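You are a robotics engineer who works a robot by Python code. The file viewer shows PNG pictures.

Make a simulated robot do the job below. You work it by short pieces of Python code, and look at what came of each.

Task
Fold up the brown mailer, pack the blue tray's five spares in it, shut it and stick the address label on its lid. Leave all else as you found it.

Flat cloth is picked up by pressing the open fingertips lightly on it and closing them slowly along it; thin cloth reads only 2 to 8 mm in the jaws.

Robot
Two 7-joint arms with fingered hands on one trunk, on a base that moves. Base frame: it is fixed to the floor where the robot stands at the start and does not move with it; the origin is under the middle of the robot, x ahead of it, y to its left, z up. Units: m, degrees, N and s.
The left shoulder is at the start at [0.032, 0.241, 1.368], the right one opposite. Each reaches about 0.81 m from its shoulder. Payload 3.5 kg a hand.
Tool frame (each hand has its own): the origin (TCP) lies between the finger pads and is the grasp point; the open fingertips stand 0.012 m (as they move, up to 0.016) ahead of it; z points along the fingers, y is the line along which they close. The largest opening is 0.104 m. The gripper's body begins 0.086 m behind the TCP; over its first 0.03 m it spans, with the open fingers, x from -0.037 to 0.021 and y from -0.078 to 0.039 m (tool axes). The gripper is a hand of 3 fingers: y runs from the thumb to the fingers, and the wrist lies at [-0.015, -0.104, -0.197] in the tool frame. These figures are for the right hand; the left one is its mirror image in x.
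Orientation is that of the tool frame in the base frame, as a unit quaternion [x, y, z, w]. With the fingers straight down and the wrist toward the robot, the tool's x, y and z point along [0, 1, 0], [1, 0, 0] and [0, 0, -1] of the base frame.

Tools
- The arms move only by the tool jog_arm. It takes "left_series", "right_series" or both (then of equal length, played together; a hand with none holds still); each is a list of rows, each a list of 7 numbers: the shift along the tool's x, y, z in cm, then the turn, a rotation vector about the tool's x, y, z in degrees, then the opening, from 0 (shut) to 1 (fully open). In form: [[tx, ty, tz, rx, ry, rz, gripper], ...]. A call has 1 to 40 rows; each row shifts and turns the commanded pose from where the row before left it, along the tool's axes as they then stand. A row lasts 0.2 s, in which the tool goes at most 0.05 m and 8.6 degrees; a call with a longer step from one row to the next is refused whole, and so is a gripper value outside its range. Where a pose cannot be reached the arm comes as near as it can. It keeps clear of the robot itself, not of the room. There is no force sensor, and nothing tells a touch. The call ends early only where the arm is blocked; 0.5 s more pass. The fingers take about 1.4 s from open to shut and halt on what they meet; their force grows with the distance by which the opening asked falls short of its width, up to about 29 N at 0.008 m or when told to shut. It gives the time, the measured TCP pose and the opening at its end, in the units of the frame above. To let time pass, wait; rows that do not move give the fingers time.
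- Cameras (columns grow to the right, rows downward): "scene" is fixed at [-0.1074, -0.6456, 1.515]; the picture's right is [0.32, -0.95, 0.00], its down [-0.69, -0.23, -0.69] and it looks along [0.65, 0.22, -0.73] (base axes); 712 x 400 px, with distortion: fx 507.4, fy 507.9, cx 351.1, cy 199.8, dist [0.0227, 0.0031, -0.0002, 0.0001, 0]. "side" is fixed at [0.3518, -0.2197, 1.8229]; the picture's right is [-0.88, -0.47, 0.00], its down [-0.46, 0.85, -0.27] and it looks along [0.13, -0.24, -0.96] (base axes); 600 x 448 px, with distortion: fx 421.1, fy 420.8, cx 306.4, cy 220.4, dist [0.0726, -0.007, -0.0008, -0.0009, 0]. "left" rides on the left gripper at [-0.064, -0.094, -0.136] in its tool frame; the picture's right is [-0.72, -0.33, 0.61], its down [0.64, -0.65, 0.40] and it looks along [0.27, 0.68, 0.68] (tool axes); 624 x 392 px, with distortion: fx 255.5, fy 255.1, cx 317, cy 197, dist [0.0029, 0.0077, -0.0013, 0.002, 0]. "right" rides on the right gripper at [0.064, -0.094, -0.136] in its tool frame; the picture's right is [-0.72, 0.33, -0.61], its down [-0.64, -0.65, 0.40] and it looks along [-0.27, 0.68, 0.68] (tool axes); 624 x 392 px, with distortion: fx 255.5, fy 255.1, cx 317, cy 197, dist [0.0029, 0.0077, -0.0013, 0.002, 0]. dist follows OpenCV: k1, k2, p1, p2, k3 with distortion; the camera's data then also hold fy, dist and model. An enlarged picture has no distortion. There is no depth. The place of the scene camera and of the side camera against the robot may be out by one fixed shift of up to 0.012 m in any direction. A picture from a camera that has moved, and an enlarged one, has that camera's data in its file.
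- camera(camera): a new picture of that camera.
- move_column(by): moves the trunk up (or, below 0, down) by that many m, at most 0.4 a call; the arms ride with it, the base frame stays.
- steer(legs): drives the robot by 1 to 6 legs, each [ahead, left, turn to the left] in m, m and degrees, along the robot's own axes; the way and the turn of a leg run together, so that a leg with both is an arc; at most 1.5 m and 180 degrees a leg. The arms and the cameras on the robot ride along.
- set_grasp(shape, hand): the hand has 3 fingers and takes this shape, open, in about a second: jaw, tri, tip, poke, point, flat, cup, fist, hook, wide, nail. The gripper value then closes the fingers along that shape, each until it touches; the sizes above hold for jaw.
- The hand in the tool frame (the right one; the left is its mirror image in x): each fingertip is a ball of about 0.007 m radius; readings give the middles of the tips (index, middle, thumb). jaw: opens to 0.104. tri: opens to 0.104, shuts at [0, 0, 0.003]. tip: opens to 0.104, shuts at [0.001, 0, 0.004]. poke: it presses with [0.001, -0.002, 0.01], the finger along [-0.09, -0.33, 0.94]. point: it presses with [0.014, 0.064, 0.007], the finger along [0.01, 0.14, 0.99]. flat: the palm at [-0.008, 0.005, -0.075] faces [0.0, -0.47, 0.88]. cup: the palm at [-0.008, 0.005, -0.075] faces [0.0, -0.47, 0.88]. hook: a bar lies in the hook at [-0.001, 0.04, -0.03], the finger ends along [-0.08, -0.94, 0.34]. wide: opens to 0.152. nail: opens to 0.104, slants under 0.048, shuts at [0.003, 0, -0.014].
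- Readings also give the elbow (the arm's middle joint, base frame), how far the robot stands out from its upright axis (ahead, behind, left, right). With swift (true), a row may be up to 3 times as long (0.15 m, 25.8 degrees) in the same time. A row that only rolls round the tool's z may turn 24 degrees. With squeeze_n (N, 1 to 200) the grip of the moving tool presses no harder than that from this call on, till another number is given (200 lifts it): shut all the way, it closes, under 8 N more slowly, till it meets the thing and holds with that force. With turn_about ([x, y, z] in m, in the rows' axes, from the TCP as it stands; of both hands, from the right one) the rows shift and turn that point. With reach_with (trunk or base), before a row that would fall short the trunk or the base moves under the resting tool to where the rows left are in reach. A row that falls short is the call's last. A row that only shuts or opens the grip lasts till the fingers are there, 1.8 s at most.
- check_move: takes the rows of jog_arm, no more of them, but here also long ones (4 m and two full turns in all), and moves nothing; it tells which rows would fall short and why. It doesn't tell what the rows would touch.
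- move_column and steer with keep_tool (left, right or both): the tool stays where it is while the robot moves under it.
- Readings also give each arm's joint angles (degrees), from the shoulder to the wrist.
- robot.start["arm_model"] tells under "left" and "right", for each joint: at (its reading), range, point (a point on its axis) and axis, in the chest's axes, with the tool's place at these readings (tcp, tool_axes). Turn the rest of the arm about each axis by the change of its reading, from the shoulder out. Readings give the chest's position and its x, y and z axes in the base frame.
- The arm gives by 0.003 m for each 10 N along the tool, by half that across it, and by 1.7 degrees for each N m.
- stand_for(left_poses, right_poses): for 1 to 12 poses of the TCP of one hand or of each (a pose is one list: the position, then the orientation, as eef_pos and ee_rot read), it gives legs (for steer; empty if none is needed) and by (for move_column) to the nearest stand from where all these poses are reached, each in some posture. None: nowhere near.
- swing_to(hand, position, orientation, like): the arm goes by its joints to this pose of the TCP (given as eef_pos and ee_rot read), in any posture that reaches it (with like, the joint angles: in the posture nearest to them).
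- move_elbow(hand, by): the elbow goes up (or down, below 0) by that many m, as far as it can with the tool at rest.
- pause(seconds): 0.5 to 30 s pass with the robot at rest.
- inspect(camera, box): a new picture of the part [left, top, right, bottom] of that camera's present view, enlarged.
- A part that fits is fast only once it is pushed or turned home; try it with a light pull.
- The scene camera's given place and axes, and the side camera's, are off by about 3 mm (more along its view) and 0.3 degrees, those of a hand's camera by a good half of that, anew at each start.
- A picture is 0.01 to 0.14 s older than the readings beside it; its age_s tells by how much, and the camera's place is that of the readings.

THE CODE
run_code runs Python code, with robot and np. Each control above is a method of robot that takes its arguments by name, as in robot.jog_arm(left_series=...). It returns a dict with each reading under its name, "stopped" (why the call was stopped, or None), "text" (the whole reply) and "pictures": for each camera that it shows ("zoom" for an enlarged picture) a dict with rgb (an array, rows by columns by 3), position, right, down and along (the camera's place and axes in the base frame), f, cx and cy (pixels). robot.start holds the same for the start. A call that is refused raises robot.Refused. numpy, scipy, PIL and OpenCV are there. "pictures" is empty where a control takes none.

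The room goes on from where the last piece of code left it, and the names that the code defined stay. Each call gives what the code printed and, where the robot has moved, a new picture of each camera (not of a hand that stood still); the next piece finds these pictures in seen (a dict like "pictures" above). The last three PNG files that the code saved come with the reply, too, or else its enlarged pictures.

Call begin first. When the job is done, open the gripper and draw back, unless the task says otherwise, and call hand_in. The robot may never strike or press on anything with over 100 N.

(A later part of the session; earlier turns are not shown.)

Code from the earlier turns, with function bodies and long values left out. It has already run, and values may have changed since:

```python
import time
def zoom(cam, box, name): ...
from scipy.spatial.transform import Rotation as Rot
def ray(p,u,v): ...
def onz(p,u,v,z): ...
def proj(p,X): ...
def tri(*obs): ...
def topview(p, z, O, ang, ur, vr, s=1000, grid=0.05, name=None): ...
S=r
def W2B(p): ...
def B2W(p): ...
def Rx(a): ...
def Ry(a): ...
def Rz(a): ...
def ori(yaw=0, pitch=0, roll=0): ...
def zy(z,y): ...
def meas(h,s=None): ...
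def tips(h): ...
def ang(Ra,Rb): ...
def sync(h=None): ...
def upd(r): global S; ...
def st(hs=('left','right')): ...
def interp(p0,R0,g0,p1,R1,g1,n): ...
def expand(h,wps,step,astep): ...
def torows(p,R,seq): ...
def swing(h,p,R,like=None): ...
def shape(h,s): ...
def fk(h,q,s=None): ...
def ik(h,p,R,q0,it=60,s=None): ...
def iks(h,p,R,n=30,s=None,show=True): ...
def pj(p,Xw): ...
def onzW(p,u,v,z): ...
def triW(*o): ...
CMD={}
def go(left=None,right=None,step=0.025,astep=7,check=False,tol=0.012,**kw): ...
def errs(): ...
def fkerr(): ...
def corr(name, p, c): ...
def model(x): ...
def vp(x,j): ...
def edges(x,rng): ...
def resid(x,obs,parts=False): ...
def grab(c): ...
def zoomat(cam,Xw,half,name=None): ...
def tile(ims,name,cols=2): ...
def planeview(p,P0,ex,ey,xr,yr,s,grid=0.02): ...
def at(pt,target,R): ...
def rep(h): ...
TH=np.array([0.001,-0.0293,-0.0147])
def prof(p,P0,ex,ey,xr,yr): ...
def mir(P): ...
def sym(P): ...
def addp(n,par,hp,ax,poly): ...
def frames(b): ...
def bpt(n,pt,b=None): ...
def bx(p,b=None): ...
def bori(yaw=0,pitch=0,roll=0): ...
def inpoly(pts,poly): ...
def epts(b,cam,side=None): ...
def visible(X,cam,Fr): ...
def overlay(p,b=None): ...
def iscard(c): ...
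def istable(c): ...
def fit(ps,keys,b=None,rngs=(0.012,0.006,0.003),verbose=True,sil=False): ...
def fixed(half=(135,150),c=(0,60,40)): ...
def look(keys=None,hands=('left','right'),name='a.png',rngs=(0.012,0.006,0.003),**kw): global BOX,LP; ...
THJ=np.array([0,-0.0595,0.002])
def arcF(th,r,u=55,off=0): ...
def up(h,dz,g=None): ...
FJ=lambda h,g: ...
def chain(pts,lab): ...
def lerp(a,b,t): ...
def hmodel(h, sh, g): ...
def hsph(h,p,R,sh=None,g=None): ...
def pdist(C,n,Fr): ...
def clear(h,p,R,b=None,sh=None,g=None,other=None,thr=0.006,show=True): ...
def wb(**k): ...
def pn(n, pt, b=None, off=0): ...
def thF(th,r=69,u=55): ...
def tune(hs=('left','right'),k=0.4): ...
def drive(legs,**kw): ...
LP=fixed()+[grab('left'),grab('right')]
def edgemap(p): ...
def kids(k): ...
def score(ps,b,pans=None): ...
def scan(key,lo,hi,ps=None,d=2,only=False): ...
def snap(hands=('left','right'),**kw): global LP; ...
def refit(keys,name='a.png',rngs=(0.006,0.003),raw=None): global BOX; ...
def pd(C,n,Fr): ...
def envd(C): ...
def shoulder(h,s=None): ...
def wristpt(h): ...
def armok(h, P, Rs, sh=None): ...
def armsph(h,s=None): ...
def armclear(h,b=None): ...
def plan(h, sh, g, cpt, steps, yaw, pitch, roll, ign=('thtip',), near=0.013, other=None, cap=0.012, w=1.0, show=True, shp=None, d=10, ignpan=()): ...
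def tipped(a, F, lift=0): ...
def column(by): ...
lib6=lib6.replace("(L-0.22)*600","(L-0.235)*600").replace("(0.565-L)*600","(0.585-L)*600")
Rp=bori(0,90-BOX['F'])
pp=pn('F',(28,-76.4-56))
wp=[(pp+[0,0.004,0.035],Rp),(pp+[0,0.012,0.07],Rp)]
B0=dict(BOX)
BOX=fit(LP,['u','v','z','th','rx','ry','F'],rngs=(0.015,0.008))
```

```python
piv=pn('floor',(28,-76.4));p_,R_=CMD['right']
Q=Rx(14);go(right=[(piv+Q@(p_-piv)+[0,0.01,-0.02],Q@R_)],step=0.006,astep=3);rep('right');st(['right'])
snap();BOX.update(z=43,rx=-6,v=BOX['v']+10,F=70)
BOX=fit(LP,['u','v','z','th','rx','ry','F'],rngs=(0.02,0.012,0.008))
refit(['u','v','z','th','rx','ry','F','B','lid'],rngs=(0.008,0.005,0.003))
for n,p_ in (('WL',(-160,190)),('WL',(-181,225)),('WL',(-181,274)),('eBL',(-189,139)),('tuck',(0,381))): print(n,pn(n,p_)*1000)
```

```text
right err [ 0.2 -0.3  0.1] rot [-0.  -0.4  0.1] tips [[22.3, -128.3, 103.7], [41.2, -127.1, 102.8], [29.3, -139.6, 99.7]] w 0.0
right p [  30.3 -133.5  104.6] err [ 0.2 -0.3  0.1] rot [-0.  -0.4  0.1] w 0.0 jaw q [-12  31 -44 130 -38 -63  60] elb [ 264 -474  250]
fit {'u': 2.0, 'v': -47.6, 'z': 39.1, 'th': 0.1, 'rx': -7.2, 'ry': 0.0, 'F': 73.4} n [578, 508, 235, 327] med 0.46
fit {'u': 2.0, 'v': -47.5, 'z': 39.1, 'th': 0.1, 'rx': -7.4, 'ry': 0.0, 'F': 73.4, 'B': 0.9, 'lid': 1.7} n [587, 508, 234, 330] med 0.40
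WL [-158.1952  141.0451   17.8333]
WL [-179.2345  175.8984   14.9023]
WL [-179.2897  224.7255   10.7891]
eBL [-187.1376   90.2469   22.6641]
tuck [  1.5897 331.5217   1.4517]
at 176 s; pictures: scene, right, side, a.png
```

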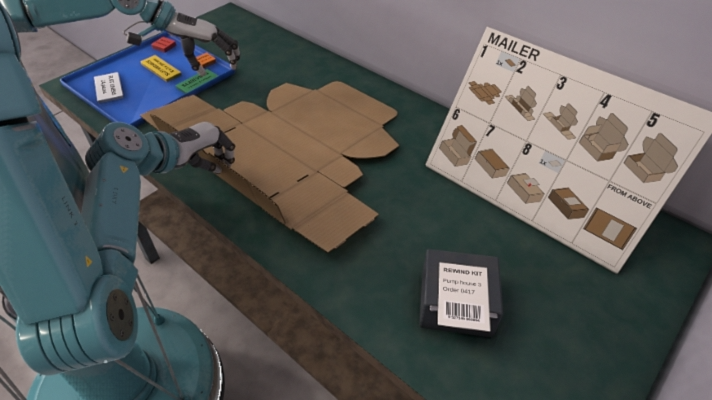

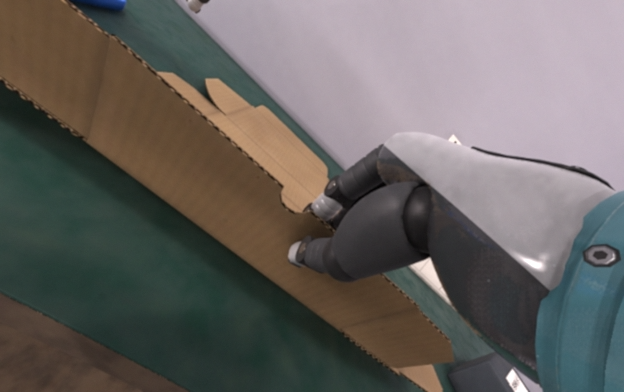

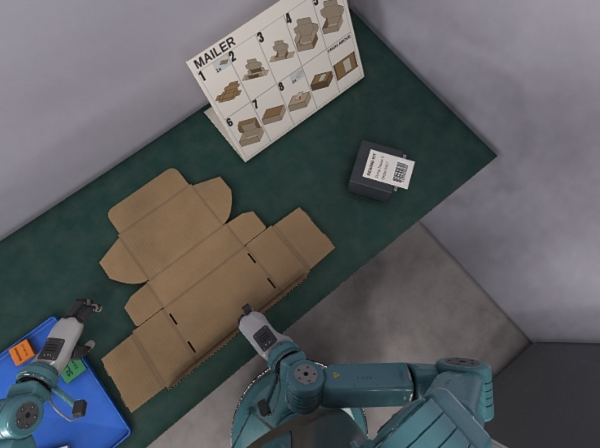

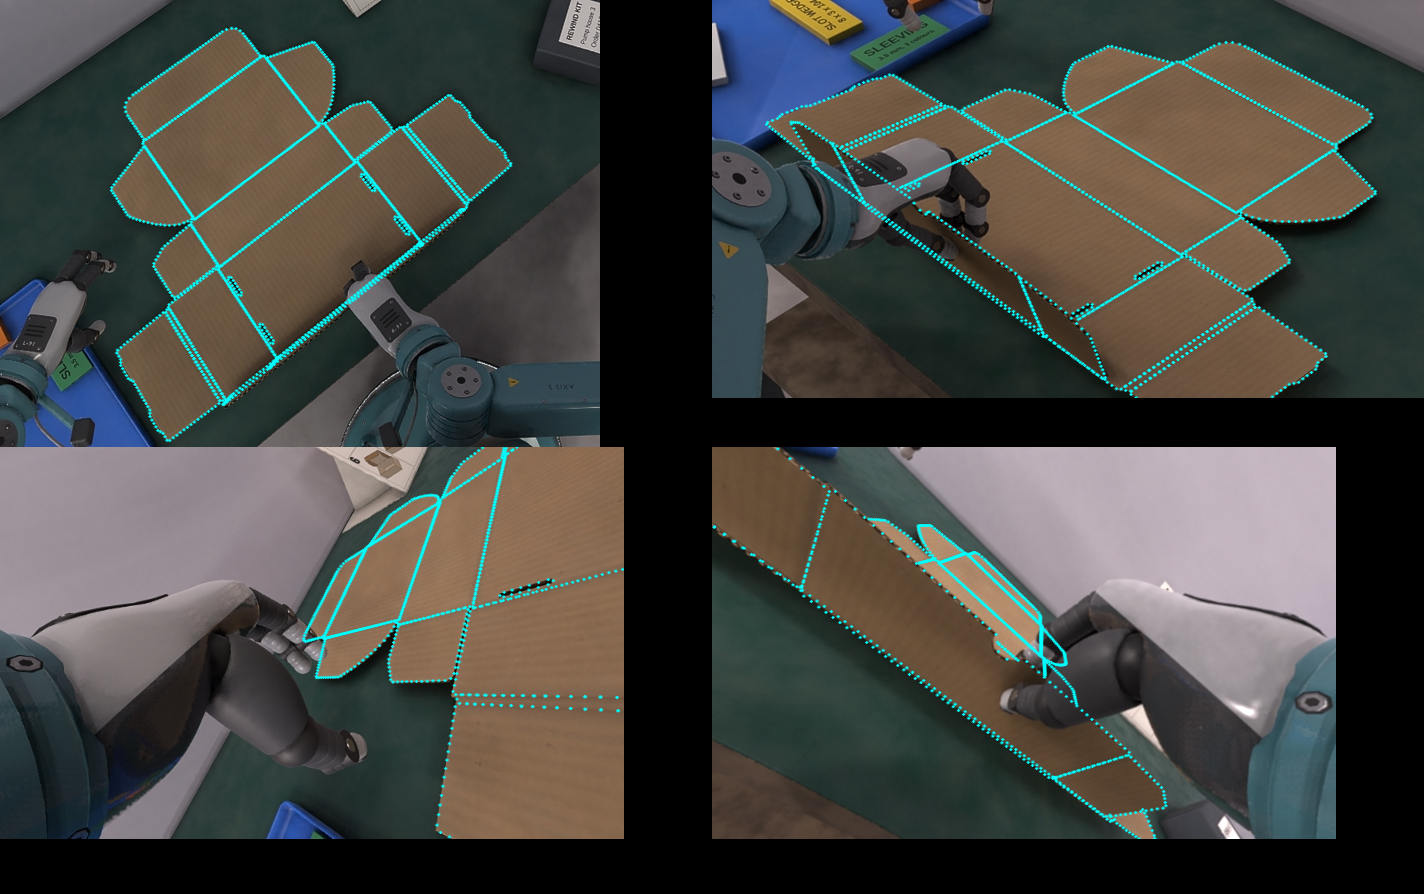

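```python
go(right=[(pp+[0,0.008,0.095],bori(0,6))],step=0.008,astep=3);rep('right');st(['right'])
snap();BOX.update(z=80,rx=-13,v=-58,F=76,u=0.5)
BOX=fit(LP,['u','v','z','th','rx','ry','F'],rngs=(0.02,0.012,0.008))
refit(['u','v','z','th','rx','ry','F','B','lid'],rngs=(0.008,0.005,0.003))
for n,p_ in (('WL',(-160,190)),('WL',(-181,225)),('WL',(-181,274)),('eBL',(-189,139)),('tuck',(0,381))): print(n,pn(n,p_)*1000)
def flexB(a,cu,cv):
    e=min(max(a-5,0),26+0.135*a);r=cv-76.4
    b=dict(B0);b.update(B=a,lid=e*(cv-157)/r*1.07,WL=max(0,e*(abs(cu)-109.3)/r*1.68));return b
hold=(bx([75,-5,8.5],B0),ori(70));oth=hsph('right',*hold,'jaw',0.6)[:2]
FL=lambda g:np.array([-0.006,0.007+0.052*g,0.0035])
t0=time.time()
for nm,cpt,sh,g in (('thumb',THJ,'jaw',1),('index',FL(1),'jaw',1)):
    print(nm)
    steps=[(flexB(a,-140,215),pn('WL',(-140,215),flexB(a,-140,215),-8.7)) for a in (14,25,40,55,70,85,100)]
    plan('left',sh,g,cpt,steps,(-150,20),(-30,110),(-90,90),other=oth)
print(time.time()-t0)
```

```text
right err [-0.   0.7 -0.1] rot [-0.2 -0.2  0.1] tips [[19.5, -128.8, 148.2], [42.9, -129.5, 148.4], [28.6, -141.0, 146.5]] w 0.0
right p [  30.  -133.4  151.1] err [-0.   0.7 -0.1] rot [-0.2 -0.2  0.1] w 0.0 jaw q [ -1  27 -40 140 -14 -88  46] elb [ 248 -421  238]
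fit {'u': 1.8, 'v': -56.4, 'z': 76.7, 'th': -1.1, 'rx': -13.2, 'ry': -0.1, 'F': 73.5} n [595, 504, 228, 429] med 0.42
fit {'u': 1.8, 'v': -56.4, 'z': 77.1, 'th': -1.1, 'rx': -13.4, 'ry': -0.0, 'F': 73.2, 'B': 0.7, 'lid': 2.3} n [581, 502, 230, 431] med 0.38
WL [-154.5324  132.0615   36.0267]
WL [-174.8573  166.88     29.6575]
WL [-173.9178  215.0555   20.756 ]
eBL [-184.5024   82.6244   45.9691]
tuck [  9.0989 316.689    1.1218]
thumb
[ 0 30 30] viol 7.3 arm -3 [-142.  150.   31.] [('WL', 'th2', -6.3)]
[ 0 20 50] viol 9.8 arm 7 [-142.  138.   63.] [('WL', 'th2', -8.0)]
[ 20 -10  70] viol 6.0 arm 3 [-142.  112.   98.] [('WL', 'thtip', 0.2)]
[ 20 -10  80] viol 0.0 arm 13 [-142.   82.  120.] [('WL', 'thtip', 0.2)]
[ 20 -10  80] viol 0.0 arm 30 [-141.   48.  134.] [('WL', 'thtip', 0.2)]
[ 20 -10  80] viol 0.0 arm 30 [-141.   11.  138.] [('WL', 'thtip', 0.2)]
[ 20 -10  80] viol 0.0 arm 30 [-140.  -26.  132.] [('WL', 'thtip', 0.2)]
index
[ 10 -10  60] viol 9.0 arm 13 [-142.  150.   31.] [('WL', 'ix2', -8.0), ('WL', 'md1', -2.5)]
[  0 -10  60] viol 10.0 arm 16 [-142.  138.   63.] [('WL', 'ix1', -8.1), ('WL', 'md1', -0.5)]
[ 10 -30  80] viol 4.7 arm -6 [-142.  112.   98.] [('WL', 'ix2', -1.3)]
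[  0 -30  70] viol 0.4 arm 13 [-142.   82.  120.] [('WL', 'ixtip', 0.1)]
[  0 -30  70] viol 0.0 arm 30 [-141.   48.  134.] [('WL', 'ixtip', 0.2), ('WL', 'mdtip', 2.7)]
[  0 -30  70] viol 0.0 arm 30 [-141.   11.  138.] [('WL', 'ixtip', 0.2), ('WL', 'mdtip', -1.5)]
[  0 -30  70] viol 0.2 arm 30 [-140.  -26.  132.] [('WL', 'ixtip', 0.3), ('WL', 'mdtip', -5.3)]
7.51611590385437
at 177 s; pictures: scene, right, side, a.png
```

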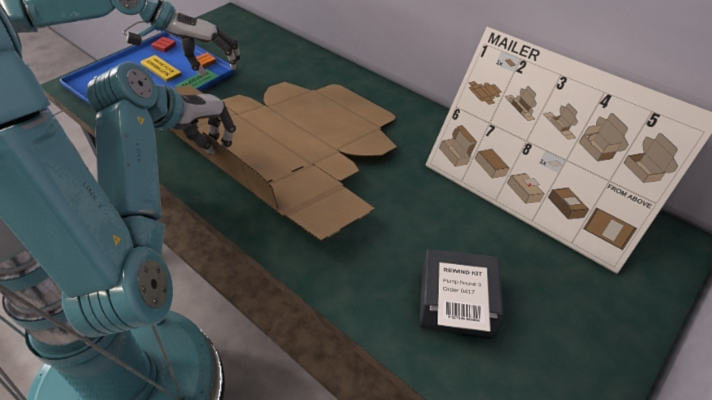

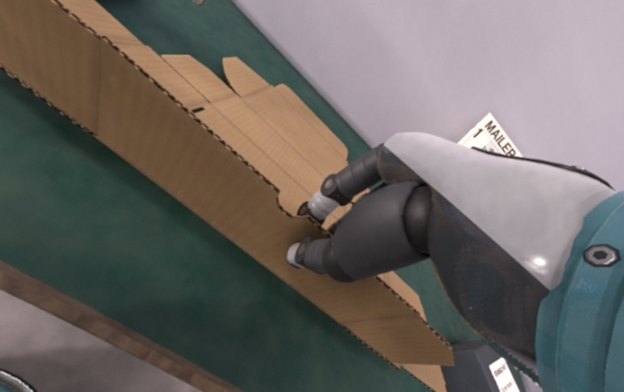

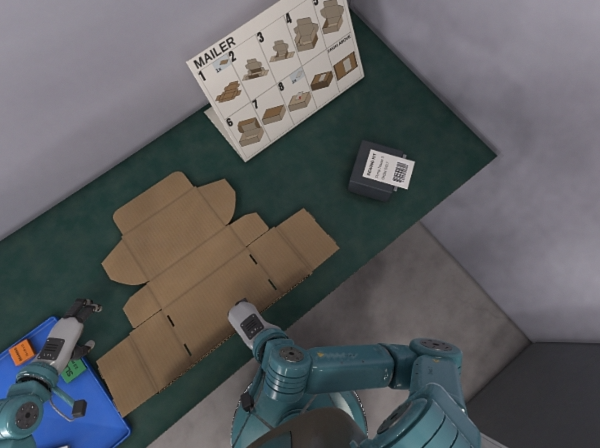

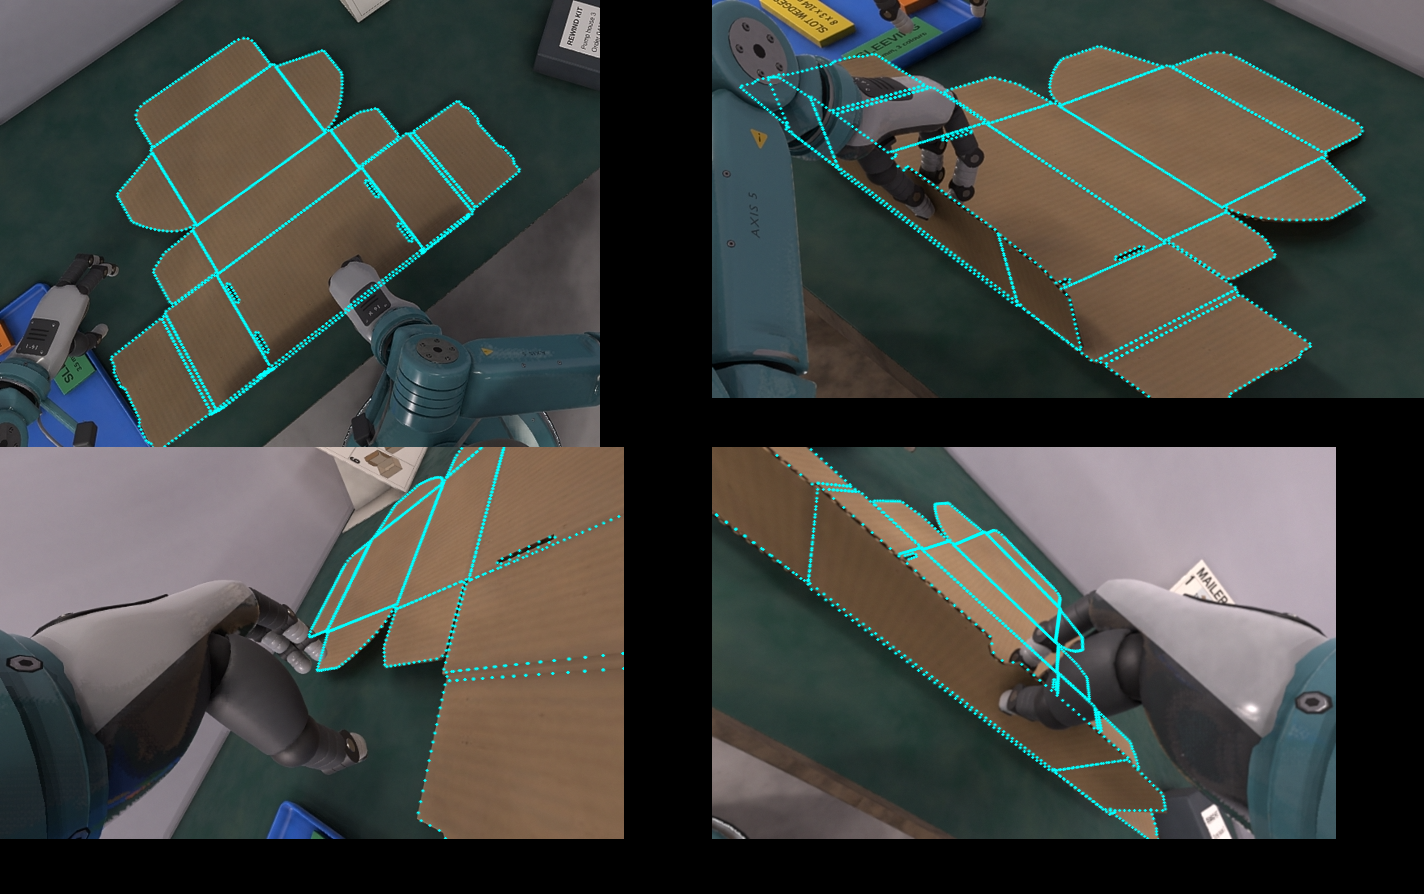

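```python
THL=TH*[-1,1,1]
for cu,cv in ((-153,200),(-166,225)):
    print(cu,cv)
    steps=[(dict(BOX),pn('WL',(cu,cv),None,-12))]+[(flexB(a,cu,cv),pn('WL',(cu,cv),flexB(a,cu,cv),-8.7)) for a in (14,25,40,55,70,85,100)]
    plan('left','nail',0.4,THL,steps,(-150,20),(-10,110),(-90,90),other=oth)
```

```text
-153 200
[-20  30   0] viol 3.5 arm -7 [-147.  140.   22.] []
[-30  40 -10] viol 1.0 arm 2 [-155.  135.   28.] [('WL', 'thtip', -0.2)]
[-30  50 -20] viol 0.0 arm 17 [-155.  123.   58.] [('WL', 'thtip', -0.2)]
[-30  60 -30] viol 0.0 arm 29 [-154.   98.   90.] [('WL', 'thtip', -0.2)]
[-30  70 -40] viol 0.0 arm 30 [-154.   71.  109.] [('WL', 'thtip', -0.2)]
[-40  70 -60] viol 0.0 arm 30 [-153.   39.  120.] [('WL', 'thtip', -0.2)]
[-50  70 -70] viol 0.0 arm 30 [-153.    6.  122.] [('WL', 'thtip', -0.2)]
[-50  80 -80] viol 0.0 arm 30 [-152.  -26.  115.] [('WL', 'thtip', -0.1)]
-166 225
[-120    0  -50] viol 99.0 arm -27 [-160.  164.   18.] [('B', 'ix0', -7.2), ('lid', 'ix0', -3.6), ('lid', 'md1', 0.1), ('eBL', 'ix0', -8.8), ('eBL', 'palm0', -2.3), ('WL', 'th1', -0.6), ('WL', 'ix0', -4.5), ('WL', 'md1', -6.7)]
[-90  20 -50] viol 5.5 arm -11 [-168.  158.   39.] [('WL', 'thtip', -0.1)]
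[-90  20 -60] viol 0.8 arm 12 [-168.  141.   77.] [('WL', 'thtip', -0.2)]
[-90  20 -70] viol 0.0 arm 30 [-166.  105.  115.] [('WL', 'thtip', -0.2)]
[-90  20 -70] viol 0.0 arm 30 [-166.   70.  135.] [('WL', 'thtip', -0.2)]
[-90  20 -70] viol 0.0 arm 30 [-165.   31.  145.] [('WL', 'thtip', -0.2)]
[-100   10  -80] viol 0.0 arm 30 [-164.   -9.  143.] [('WL', 'thtip', -0.2)]
[-110    0  -80] viol 0.0 arm 30 [-163.  -48.  131.] [('WL', 'thtip', -0.2)]
at 177 s; pictures: none, as the robot has not moved
```

```python
shape('left','nail');go(left=[(None,None,0.4)])
drive([[0,0,-10]],keep_tool='both');st();print(shoulder('left'),shoulder('right'))
snap();refit(['u','v','z','th','rx','ry','F','B','lid'],rngs=(0.008,0.005,0.003))
cu,cv=-153,200
steps=[(dict(BOX),pn('WL',(cu,cv),None,-12))]+[(flexB(a,cu,cv),pn('WL',(cu,cv),flexB(a,cu,cv),-8.7)) for a in (14,25,40,55,70,85,100)]
PB=plan('left','nail',0.4,THL,steps,(-70,10),(10,100),(-90,20),other=oth,d=5)
```

```text
base [-112. -463.] -10.223946991162322
left p [-238.9   77.1  100.2] err [0. 0. 0.] rot [0. 0. 0.] w 41.9 nail q [ 20  40 -30  95  53 -38 -15] elb [-505 -259  288]
right p [  28.7 -133.2  150.8] err [0. 0. 0.] rot [0. 0. 0.] w 0.0 jaw q [  7  21 -46 133 -11 -86  39] elb [ 225 -447  226]
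[-0.3424 -0.376   0.5148] [ 0.1308 -0.4621  0.5148]
fit {'u': 2.8, 'v': -59.3, 'z': 76.1, 'th': -0.8, 'rx': -13.4, 'ry': 0.0, 'F': 77.0, 'B': 0.9, 'lid': 2.3} n [632, 493, 241, 419] med 0.40
[-35  25  -5] viol 0.0 arm 24 [-148.  136.   22.] []
[-40  40 -15] viol 0.0 arm 22 [-155.  135.   28.] [('WL', 'thtip', -0.2)]
[-45  45 -25] viol 0.0 arm 30 [-155.  123.   58.] [('WL', 'thtip', -0.2)]
[-50  50 -35] viol 0.0 arm 30 [-154.   98.   90.] [('WL', 'thtip', -0.2)]
[-55  55 -50] viol 0.0 arm 30 [-154.   71.  109.] [('WL', 'thtip', -0.2)]
[-55  60 -60] viol 0.0 arm 30 [-153.   39.  120.] [('WL', 'thtip', -0.2)]
[-55  65 -70] viol 0.0 arm 30 [-153.    6.  122.] [('WL', 'thtip', -0.2)]
[-40  85 -80] viol 0.0 arm 30 [-152.  -26.  115.] [('WL', 'thtip', -0.2)]
at 182 s; pictures: scene, left, side, a.png
```

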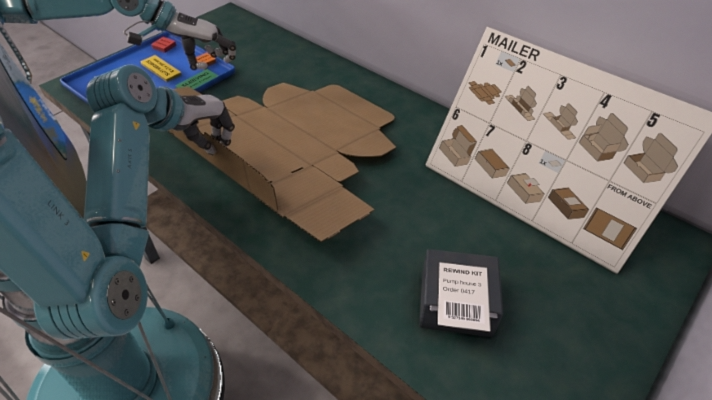

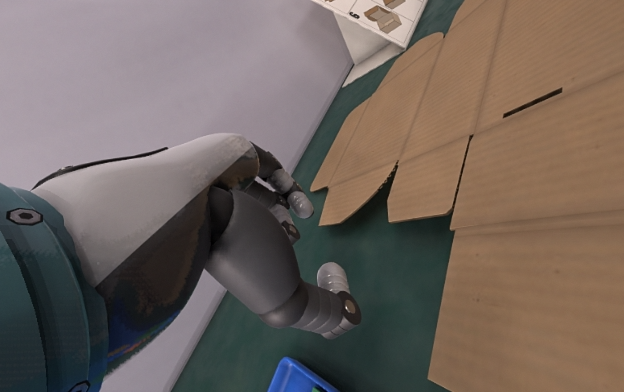

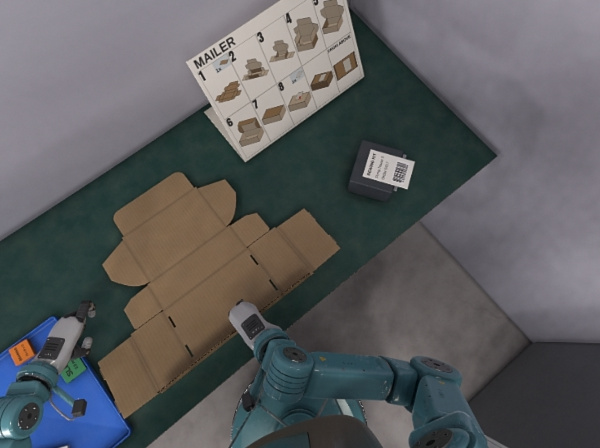

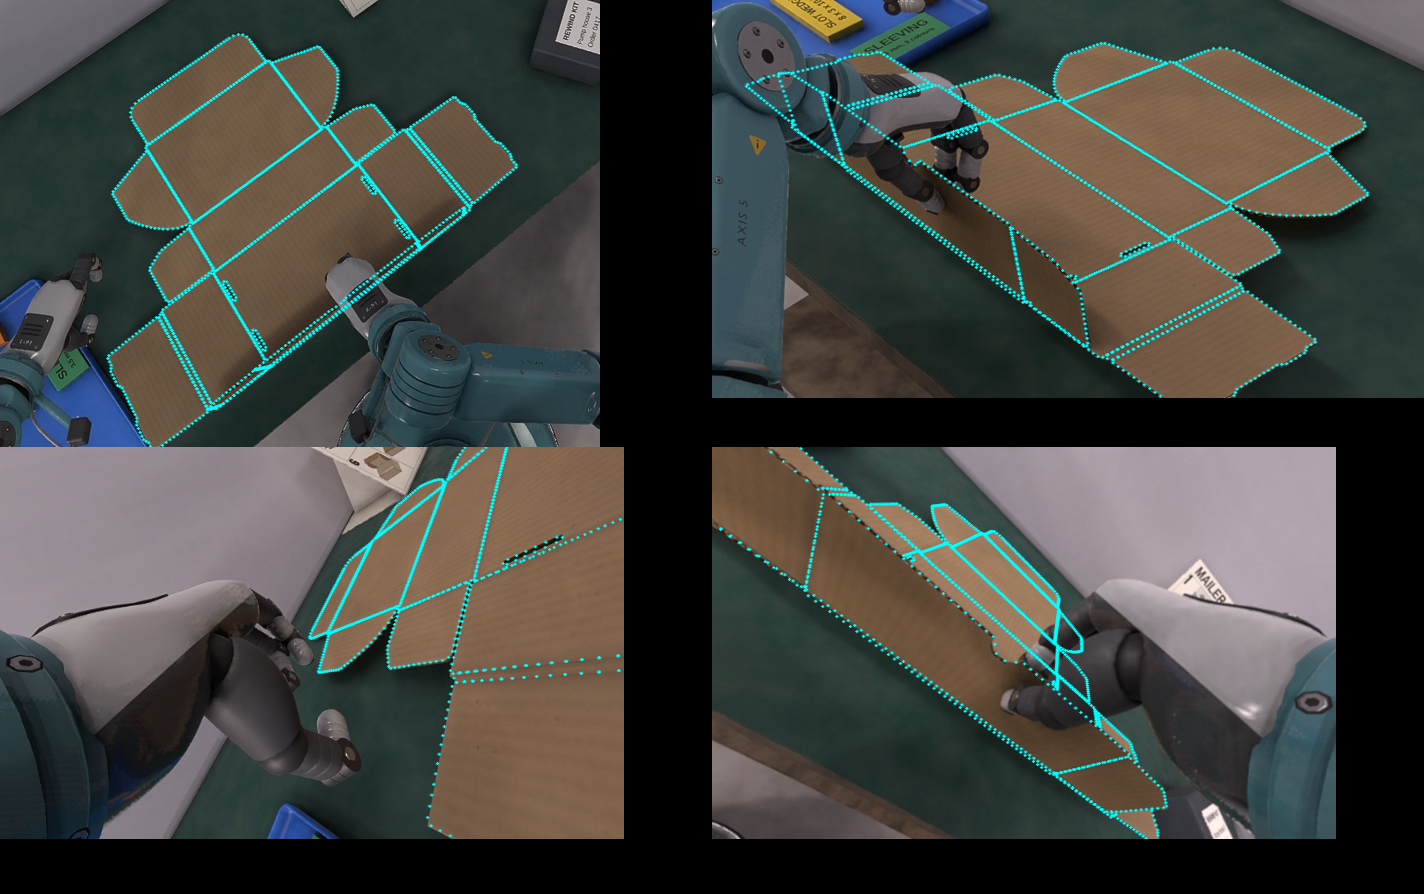

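```python
def sweep(h,wps,b=None,thr=0.004,step=0.008):
    worst={}
    for p,R_,g in expand(h,wps,step,4):
        for n,l,d in clear(h,p,R_,b,None,g,thr=thr,show=False):
            k=(n,l[:2]);
            if k not in worst or d<worst[k][0]: worst[k]=(d,np.round(p*1000).astype(int).tolist())
    print('sweep',worst)
p1,R1=PB[0]
wp=[(p1+[-0.045,-0.003,0.05],R1),(p1+[-0.045,-0.003,-0.002],R1),(p1,R1)]
sweep('left',wp);go(left=wp,check=True)
go(left=wp[:1]);tune('left');go(left=wp[1:],step=0.008);rep('left');st(['left'])
z=zoomat('left',tips('left')[2],110,'b.png')
```

```text
sweep {('WL', 'th'): (3.1, [-130, 163, 21])}
every row is in reach
left fingertips at the last pose, as now bent (base frame): [[0.807, -0.176, 0.808], [0.792, -0.136, 0.825], [0.781, -0.131, 0.785]]
left err [-3.7  0.4  0.4] rot [ 0.1  0.1 -0.2] tips [[-119.4, 177.6, 45.5], [-150.7, 147.7, 63.2], [-152.0, 136.6, 21.3]] w 0.0419
left p [-133.4  163.9   21.5] err [-3.7  0.4  0.4] rot [ 0.1  0.1 -0.2] w 41.9 nail q [ 32  11 -34  54  36 -12 -18] elb [-353 -210  260]
at 187 s; pictures: scene, left, side, b.png
```

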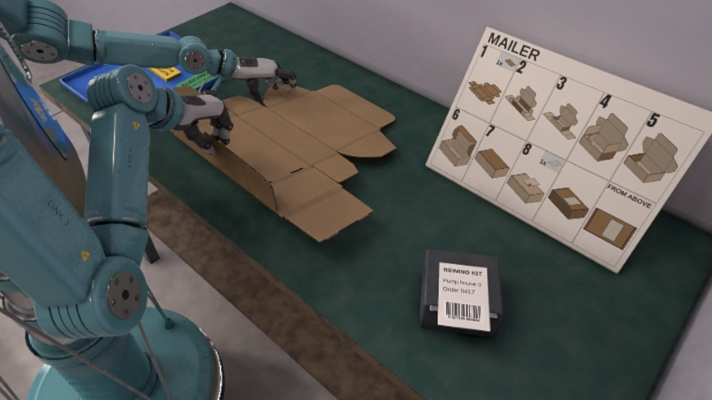

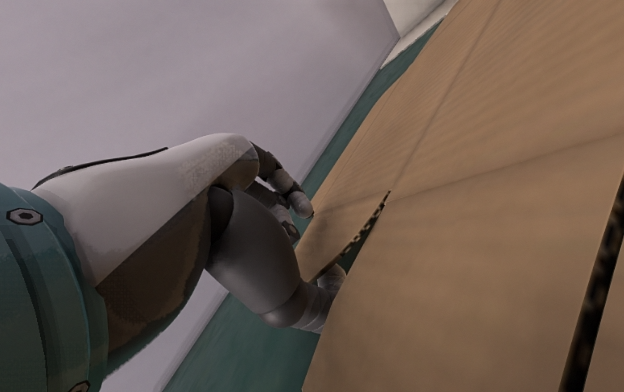

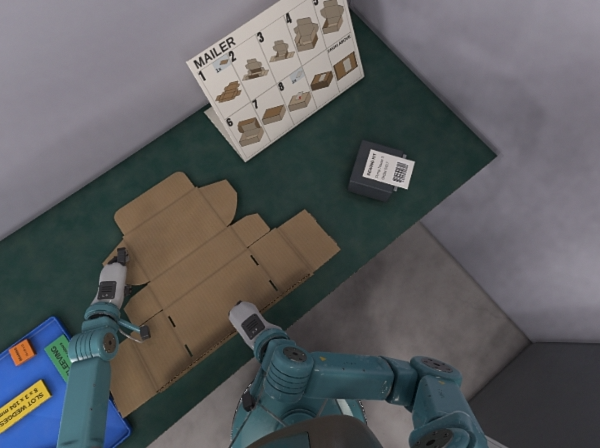

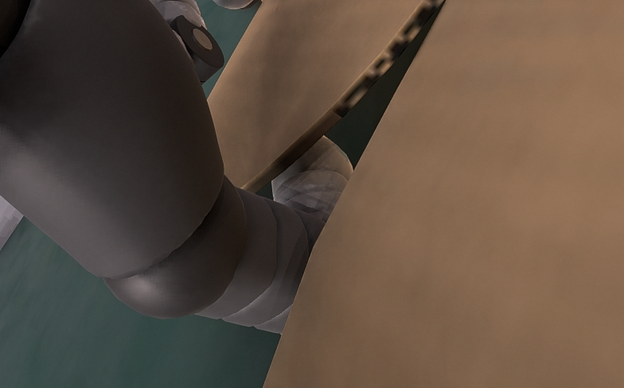

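```python
print(pn('floor',(28,-76.4))*1000)
p_,R_=CMD['right']
go(left=[(at(THL,[-0.146,0.137,0.027],ori(-38,35,-10)),ori(-38,35,-10))],step=0.004,astep=3)
go(right=[(p_+[0,-0.003,-0.047],R_),(p_+[0,-0.0035,-0.092],R_)],step=0.008);rep('right');rep('left')
go(right=[(None,None,0.45)])
go(right=[up('right',0.07)],step=0.015)
snap();BOX.update(z=0,rx=0,ry=0,v=-60,F=82,B=15,lid=0,tuck=0,SL=0,SR=0)
BOX=fit(LP,['u','v','th','F','B'],rngs=(0.02,0.012,0.008))
refit(['u','v','z','th','rx','ry','F','B','lid','WL'],rngs=(0.008,0.005,0.003))
```

```text
[  29.7775 -133.9543   94.3622]
right err [ 1.2 -2.2  0.5] rot [ 0.  -0.   0.1] tips [[25.0, -132.2, 55.7], [43.3, -133.8, 55.9], [30.3, -145.9, 56.1]] w 0.0
left err [-2.7 -0.5 -0.8] rot [-0.   0.1  0.3] tips [[-115.0, 170.2, 57.6], [-148.8, 139.8, 68.5], [-149.2, 136.8, 25.2]] w 0.0419
fit {'u': 10.1, 'v': -55.3, 'th': -6.1, 'F': 84.2, 'B': 0.3} n [613, 485, 119, 482] med 0.70
fit {'u': 10.3, 'v': -55.1, 'z': -0.3, 'th': -6.1, 'rx': 0.7, 'ry': 0.1, 'F': 85.5, 'B': -0.9, 'lid': 0.4, 'WL': 1.0} n [601, 478, 134, 486] med 0.49
at 195 s; pictures: scene, right, left, side, a.png
```

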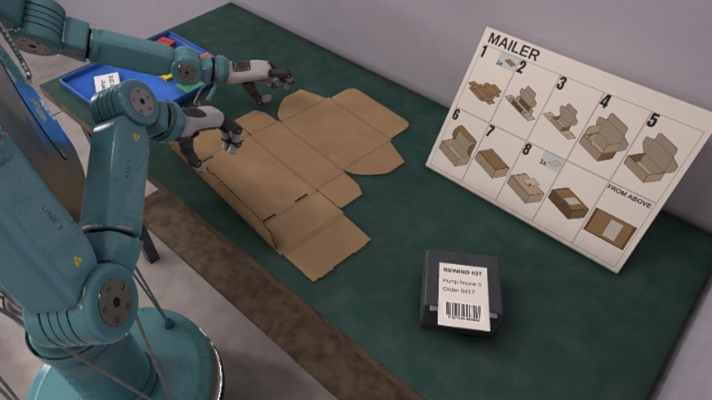

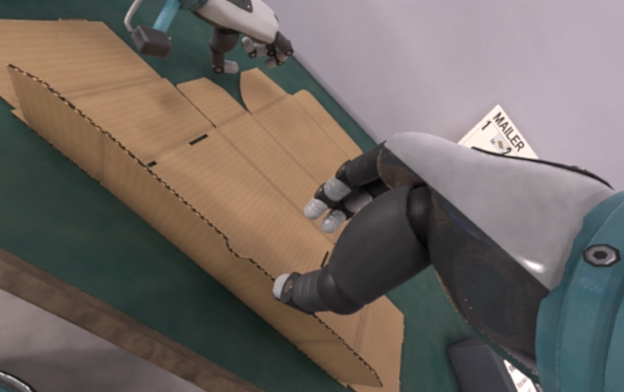

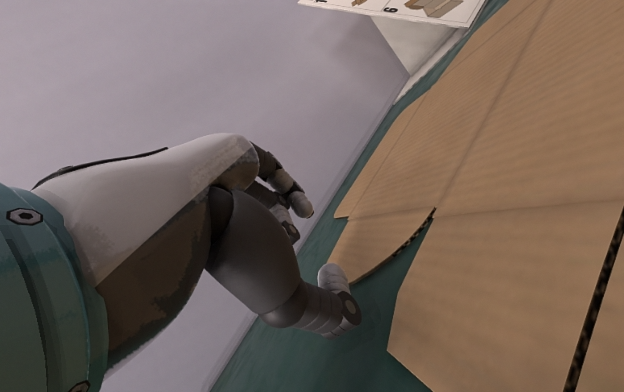

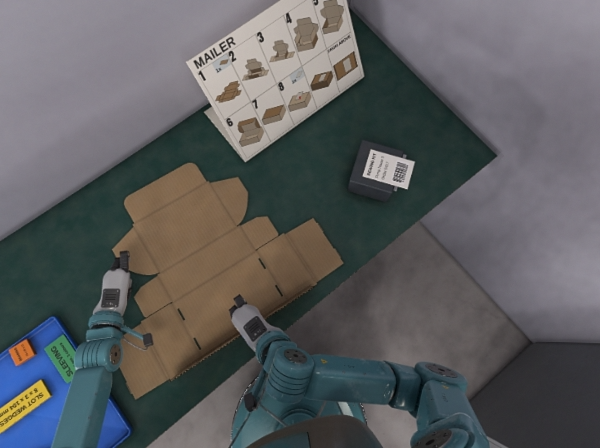

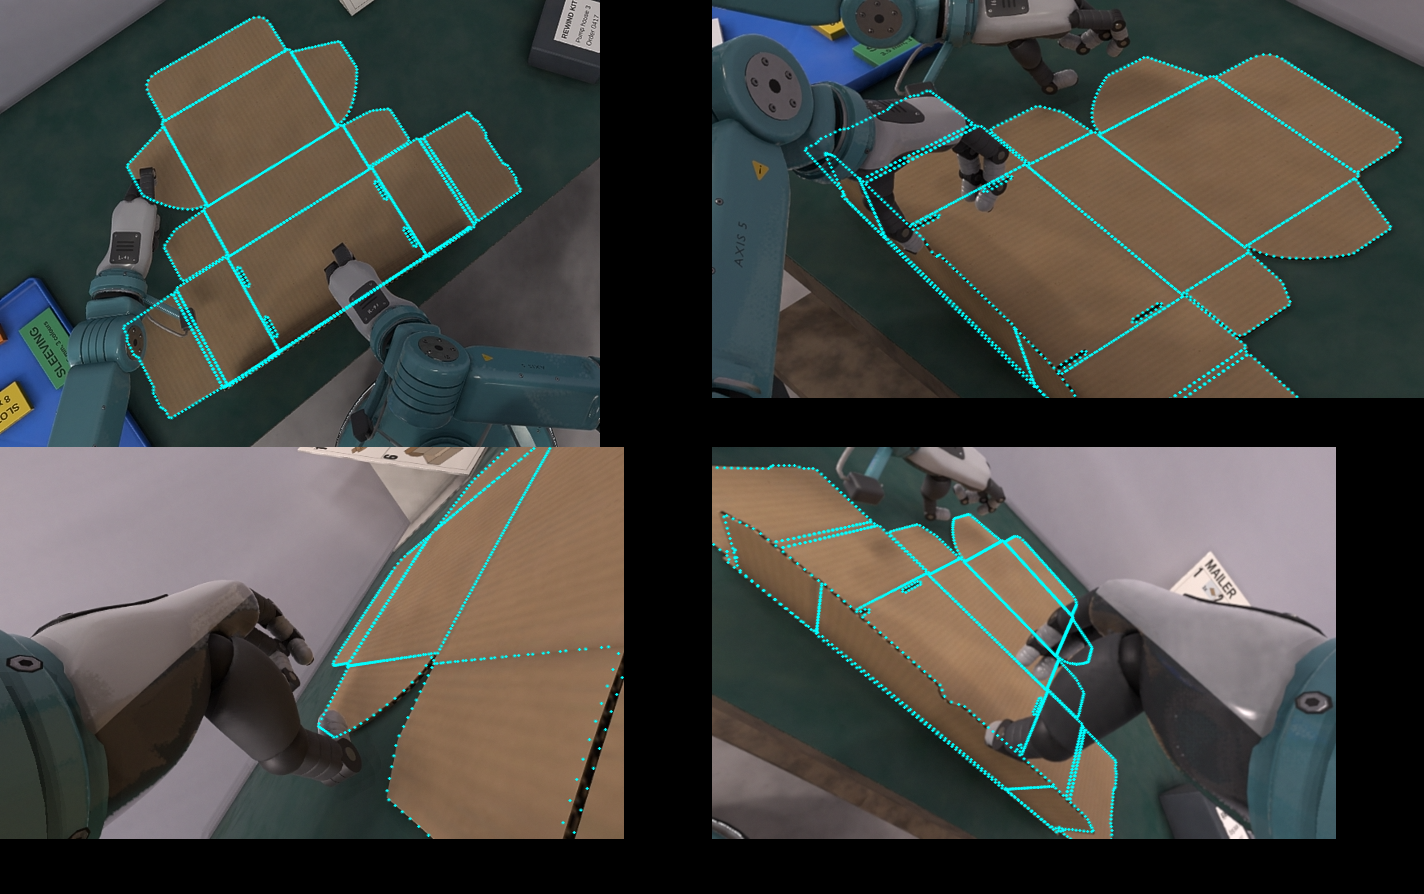

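```python
BOX.update(z=0,rx=0,ry=0,B=0,lid=0,WL=0)
def so3(d=10):
    n=int(4*np.pi/np.radians(d)**2);i=np.arange(n)+0.5;zc=1-2*i/n;ph=np.pi*(1+5**0.5)*i;Z=np.c_[np.sqrt(1-zc**2)*np.cos(ph),np.sqrt(1-zc**2)*np.sin(ph),zc];out=[]
    for z in Z:
        if z[2]>0.5: continue
        R0=zy(z,[0.013,1,0.021])
        out+=[R0@Rz(a) for a in np.arange(0,360,d)]
    return np.array(out)
SO3=so3(10)
def near(R0,rad=25,d=4):
    g=np.arange(-rad,rad+1,d);V=np.array([(a,b,c) for a in g for b in g for c in g if a*a+b*b+c*c<=rad*rad])
    return Rot.from_rotvec(np.radians(V)).as_matrix()@R0
lib6=lib6.replace("def plan(h,sh,g,cpt,steps,yaw,pitch,roll,","def plan(h,sh,g,cpt,steps,yaw=None,pitch=None,roll=None,Rs=None,")
lib6=lib6.replace("    G=np.array([(a,b,c) for a in np.arange(yaw[0]","    G=None if Rs is not None else np.array([(a,b,c) for a in np.arange(yaw[0]")
lib6=lib6.replace("    Rs=np.array([ori(*x) for x in G]);c,r,l","    if Rs is None: Rs=np.array([ori(*x) for x in G])\n    else: G=np.round(np.c_[Rs[:,:,2],Rs[:,:,1]],2)\n    c,r,l")
exec(lib6)
go(left=[up('left',0.06)])
FLM=lambda g:np.array([0.0025,0.007+0.052*g,0.0035])
cu,cv=-135,215
lifted=dict(B0);lifted.update(u=2.8,v=-59.3,z=76.1,th=0,rx=-13.4,F=77,B=0.9,lid=2.3)
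steps=[(lifted,pn('WL',(cu,cv),lifted,-12))]+[(flexB(a,cu,cv),pn('WL',(cu,cv),flexB(a,cu,cv),-8.7)) for a in (14,22,30,38,46,54,62,70,80,90,100)]
t0=time.time()
PB=plan('left','jaw',0.6,FLM(0.6),steps,Rs=SO3,other=oth);print(time.time()-t0)
iks('left',*PB[0]);iks('left',*PB[5]);iks('left',*PB[-1]);
```

```text
[ 0.84  0.53  0.06  0.15 -0.13 -0.98] viol 0.3 arm 14 [-132.  149.   19.] [('WL', 'ixtip', 2.8), ('WL', 'mdtip', 2.2)]
[ 0.86  0.45  0.23  0.16  0.17 -0.97] viol 3.9 arm 15 [-137.  150.   31.] [('WL', 'ixtip', 1.1), ('WL', 'mdtip', -2.7)]
[ 0.85  0.36  0.39  0.19  0.48 -0.86] viol 0.0 arm 14 [-137.  143.   54.] [('WL', 'ixtip', 0.5), ('WL', 'mdtip', -2.0)]
[ 0.92  0.25  0.29  0.07  0.63 -0.77] viol 0.7 arm 30 [-137.  131.   75.] [('WL', 'ixtip', 0.1), ('WL', 'mdtip', -1.7)]
[ 0.93  0.04  0.35  0.19  0.77 -0.6 ] viol 0.0 arm 19 [-137.  117.   93.] [('WL', 'ixtip', 0.2), ('WL', 'mdtip', -1.6)]
[ 0.93  0.04  0.35  0.19  0.77 -0.6 ] viol 0.0 arm 30 [-137.  103.  107.] [('WL', 'ixtip', 1.4), ('WL', 'mdtip', -2.8)]
[ 0.96 -0.08  0.25  0.22  0.77 -0.59] viol 0.0 arm 30 [-137.   86.  118.] [('WL', 'ixtip', 2.2), ('WL', 'mdtip', -3.4)]
[ 0.97 -0.22  0.15  0.26  0.85 -0.45] viol 0.0 arm 30 [-137.   69.  127.] [('WL', 'ixtip', 1.7), ('WL', 'mdtip', -2.8)]
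[ 0.97 -0.22  0.15  0.26  0.85 -0.45] viol 0.0 arm 30 [-136.   50.  134.] [('WL', 'ixtip', 2.9), ('WL', 'mdtip', -3.9)]
[ 0.94 -0.35  0.05  0.34  0.89 -0.31] viol 0.0 arm 30 [-136.   25.  138.] [('WL', 'ixtip', 2.9), ('WL', 'mdtip', -3.6)]
[ 0.94 -0.35  0.05  0.34  0.89 -0.31] viol 0.0 arm 30 [-136.    0.  137.] [('WL', 'mdtip', -4.9)]
[ 0.94 -0.35  0.05  0.34  0.89 -0.31] viol 0.3 arm 30 [-136.  -24.  133.] [('WL', 'mdtip', -5.9)]
9.635201454162598
  margin 40 [ 42  22 -56  42 -58  34 -80] elbow [-400 -173  297]
  margin 40 [ 53  26 -88  42 -15  28 -98] elbow [-407 -147  327]
  margin 40 [ 46  24 -67  42 -43  31 -85] elbow [-405 -164  308]
  margin 40 [ 40  21 -48  42 -66  37 -78] elbow [-395 -179  291]
  margin 40 [ 42  22 -54  42 -59  35 -80] elbow [-399 -174  296]
  margin 26 [  59   32 -121   59 -109  -53  -39] elbow [-442 -143  349]
  margin 25 [ 17   2  11  59  95 -61  26] elbow [-343 -280  228]
  margin 20 [ 44  36 -89  59  39  42 152] elbow [-461 -183  314]
  margin 18 [  18   -1   17   59  -91   64 -154] elbow [-330 -279  228]
  margin 18 [  17    1   13   59  -87   62 -154] elbow [-339 -280  228]
  margin 46 [ 44  51 -93  86  28  36 126] elbow [-532 -205  352]
  margin 38 [  5  33 -25  86 126 -45   1] elbow [-489 -319  256]
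  margin 34 [ 34  51 -77  86  11  33 138] elbow [-535 -229  332]
  margin 25 [ 10  39 -36  86 139 -39  -6] elbow [-509 -300  273]
  margin 16 [  68   45 -131   86 -118  -49  -74] elbow [-500 -146  397]
at 196 s; pictures: scene, left, side
```

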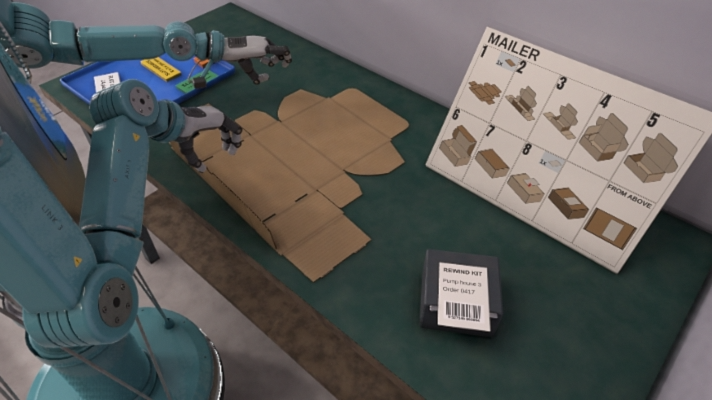

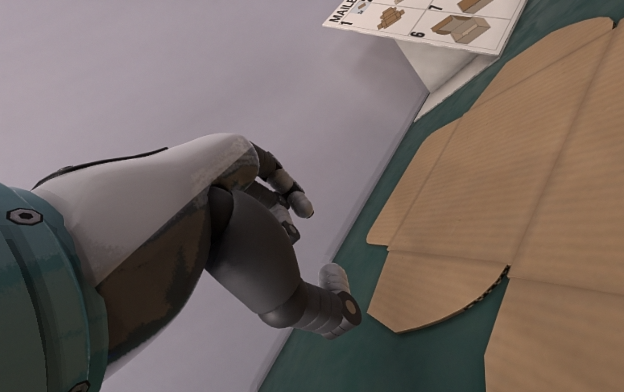

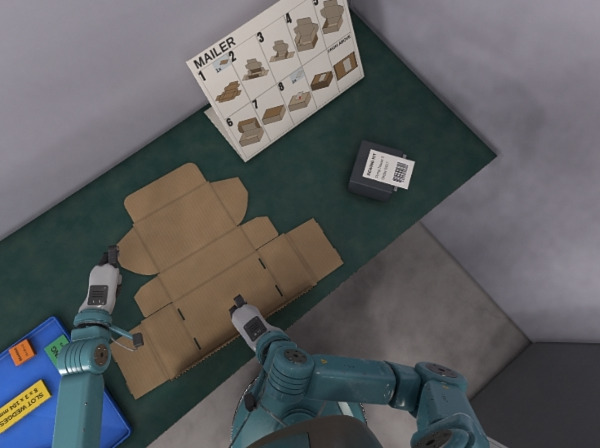

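```python
shape('left','jaw')
go(left=[(CMD['left'][0]+[-0.09,-0.04,0.10],None,0.6)])
p1,R1=PB[0];pa=p1+np.array([-0.10,-0.05,0.13])
q,e=ik('left',pa,R1,[35,22,-40,60,122,-40,100]);print(q,e)
swing('left',pa,R1,like=q);st(['left'])
Rp=bori(0,90-BOX['F']);pp=pn('F',(27,-76.4-56))
go(right=[(pp+[0,0,0.06],Rp,0.4)]);tune()
go(right=[(pp,Rp)],step=0.015);go(right=[(None,None,0.0)],squeeze_n=20);rep('right')
go(right=[(pp+[-0.002,0.0,0.04],Rp),(pp+[-0.006,-0.004,0.095],Rp)],step=0.008);rep('right');st()
B0=dict(BOX)
snap();BOX.update(z=77,rx=-13.4,v=BOX['v']-6,u=BOX['u']-6,F=78,B=0.8,lid=2.3)
BOX=fit(LP,['u','v','z','th','rx','ry','F'],rngs=(0.02,0.012,0.008))
refit(['u','v','z','th','rx','ry','F','B','lid'],rngs=(0.008,0.005,0.003))
```

```text
[ 34.3086  56.4772 -51.5417  90.5207 109.735  -31.369  131.7235] 2.6751115975883906e-06
left p [-243.   101.9  186.8] err [-0.8 -1.9  0.7] rot [0.1 0.1 0.1] w 61.9 jaw q [ 32  56 -48  91 108 -33 133] elb [-555 -232  358]
right err [ 2.1  0.7 -0.2] rot [0.2 0.1 0.1] tips [[25.3, -130.1, 52.3], [42.6, -131.5, 52.7], [30.4, -144.0, 52.6]] w 0.0
right err [ 1.1 -1.6  2.7] rot [ 0.2 -0.1  0.1] tips [[17.0, -137.4, 150.9], [33.6, -137.9, 150.6], [22.2, -149.6, 150.9]] w 0.0
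left p [-241.8  103.7  187.1] err [ 0.1 -0.1  0.5] rot [-0.  0. -0.] w 61.9 jaw q [ 32  56 -48  91 107 -33 133] elb [-555 -231  354]
right p [  23.7 -144.   154. ] err [ 1.1 -1.6  2.7] rot [ 0.2 -0.1  0.1] w 0.0 jaw q [  5  16 -46 133 -17 -92  41] elb [ 195 -448  220]
fit {'u': 3.6, 'v': -66.0, 'z': 78.3, 'th': -6.6, 'rx': -13.8, 'ry': 0.2, 'F': 77.0} n [637, 514, 215, 418] med 0.63
fit {'u': 3.7, 'v': -66.0, 'z': 78.4, 'th': -6.6, 'rx': -13.3, 'ry': 0.1, 'F': 77.8, 'B': 0.6, 'lid': 1.7} n [638, 521, 181, 422] med 0.42
at 209 s; pictures: scene, right, left, side, a.png
```

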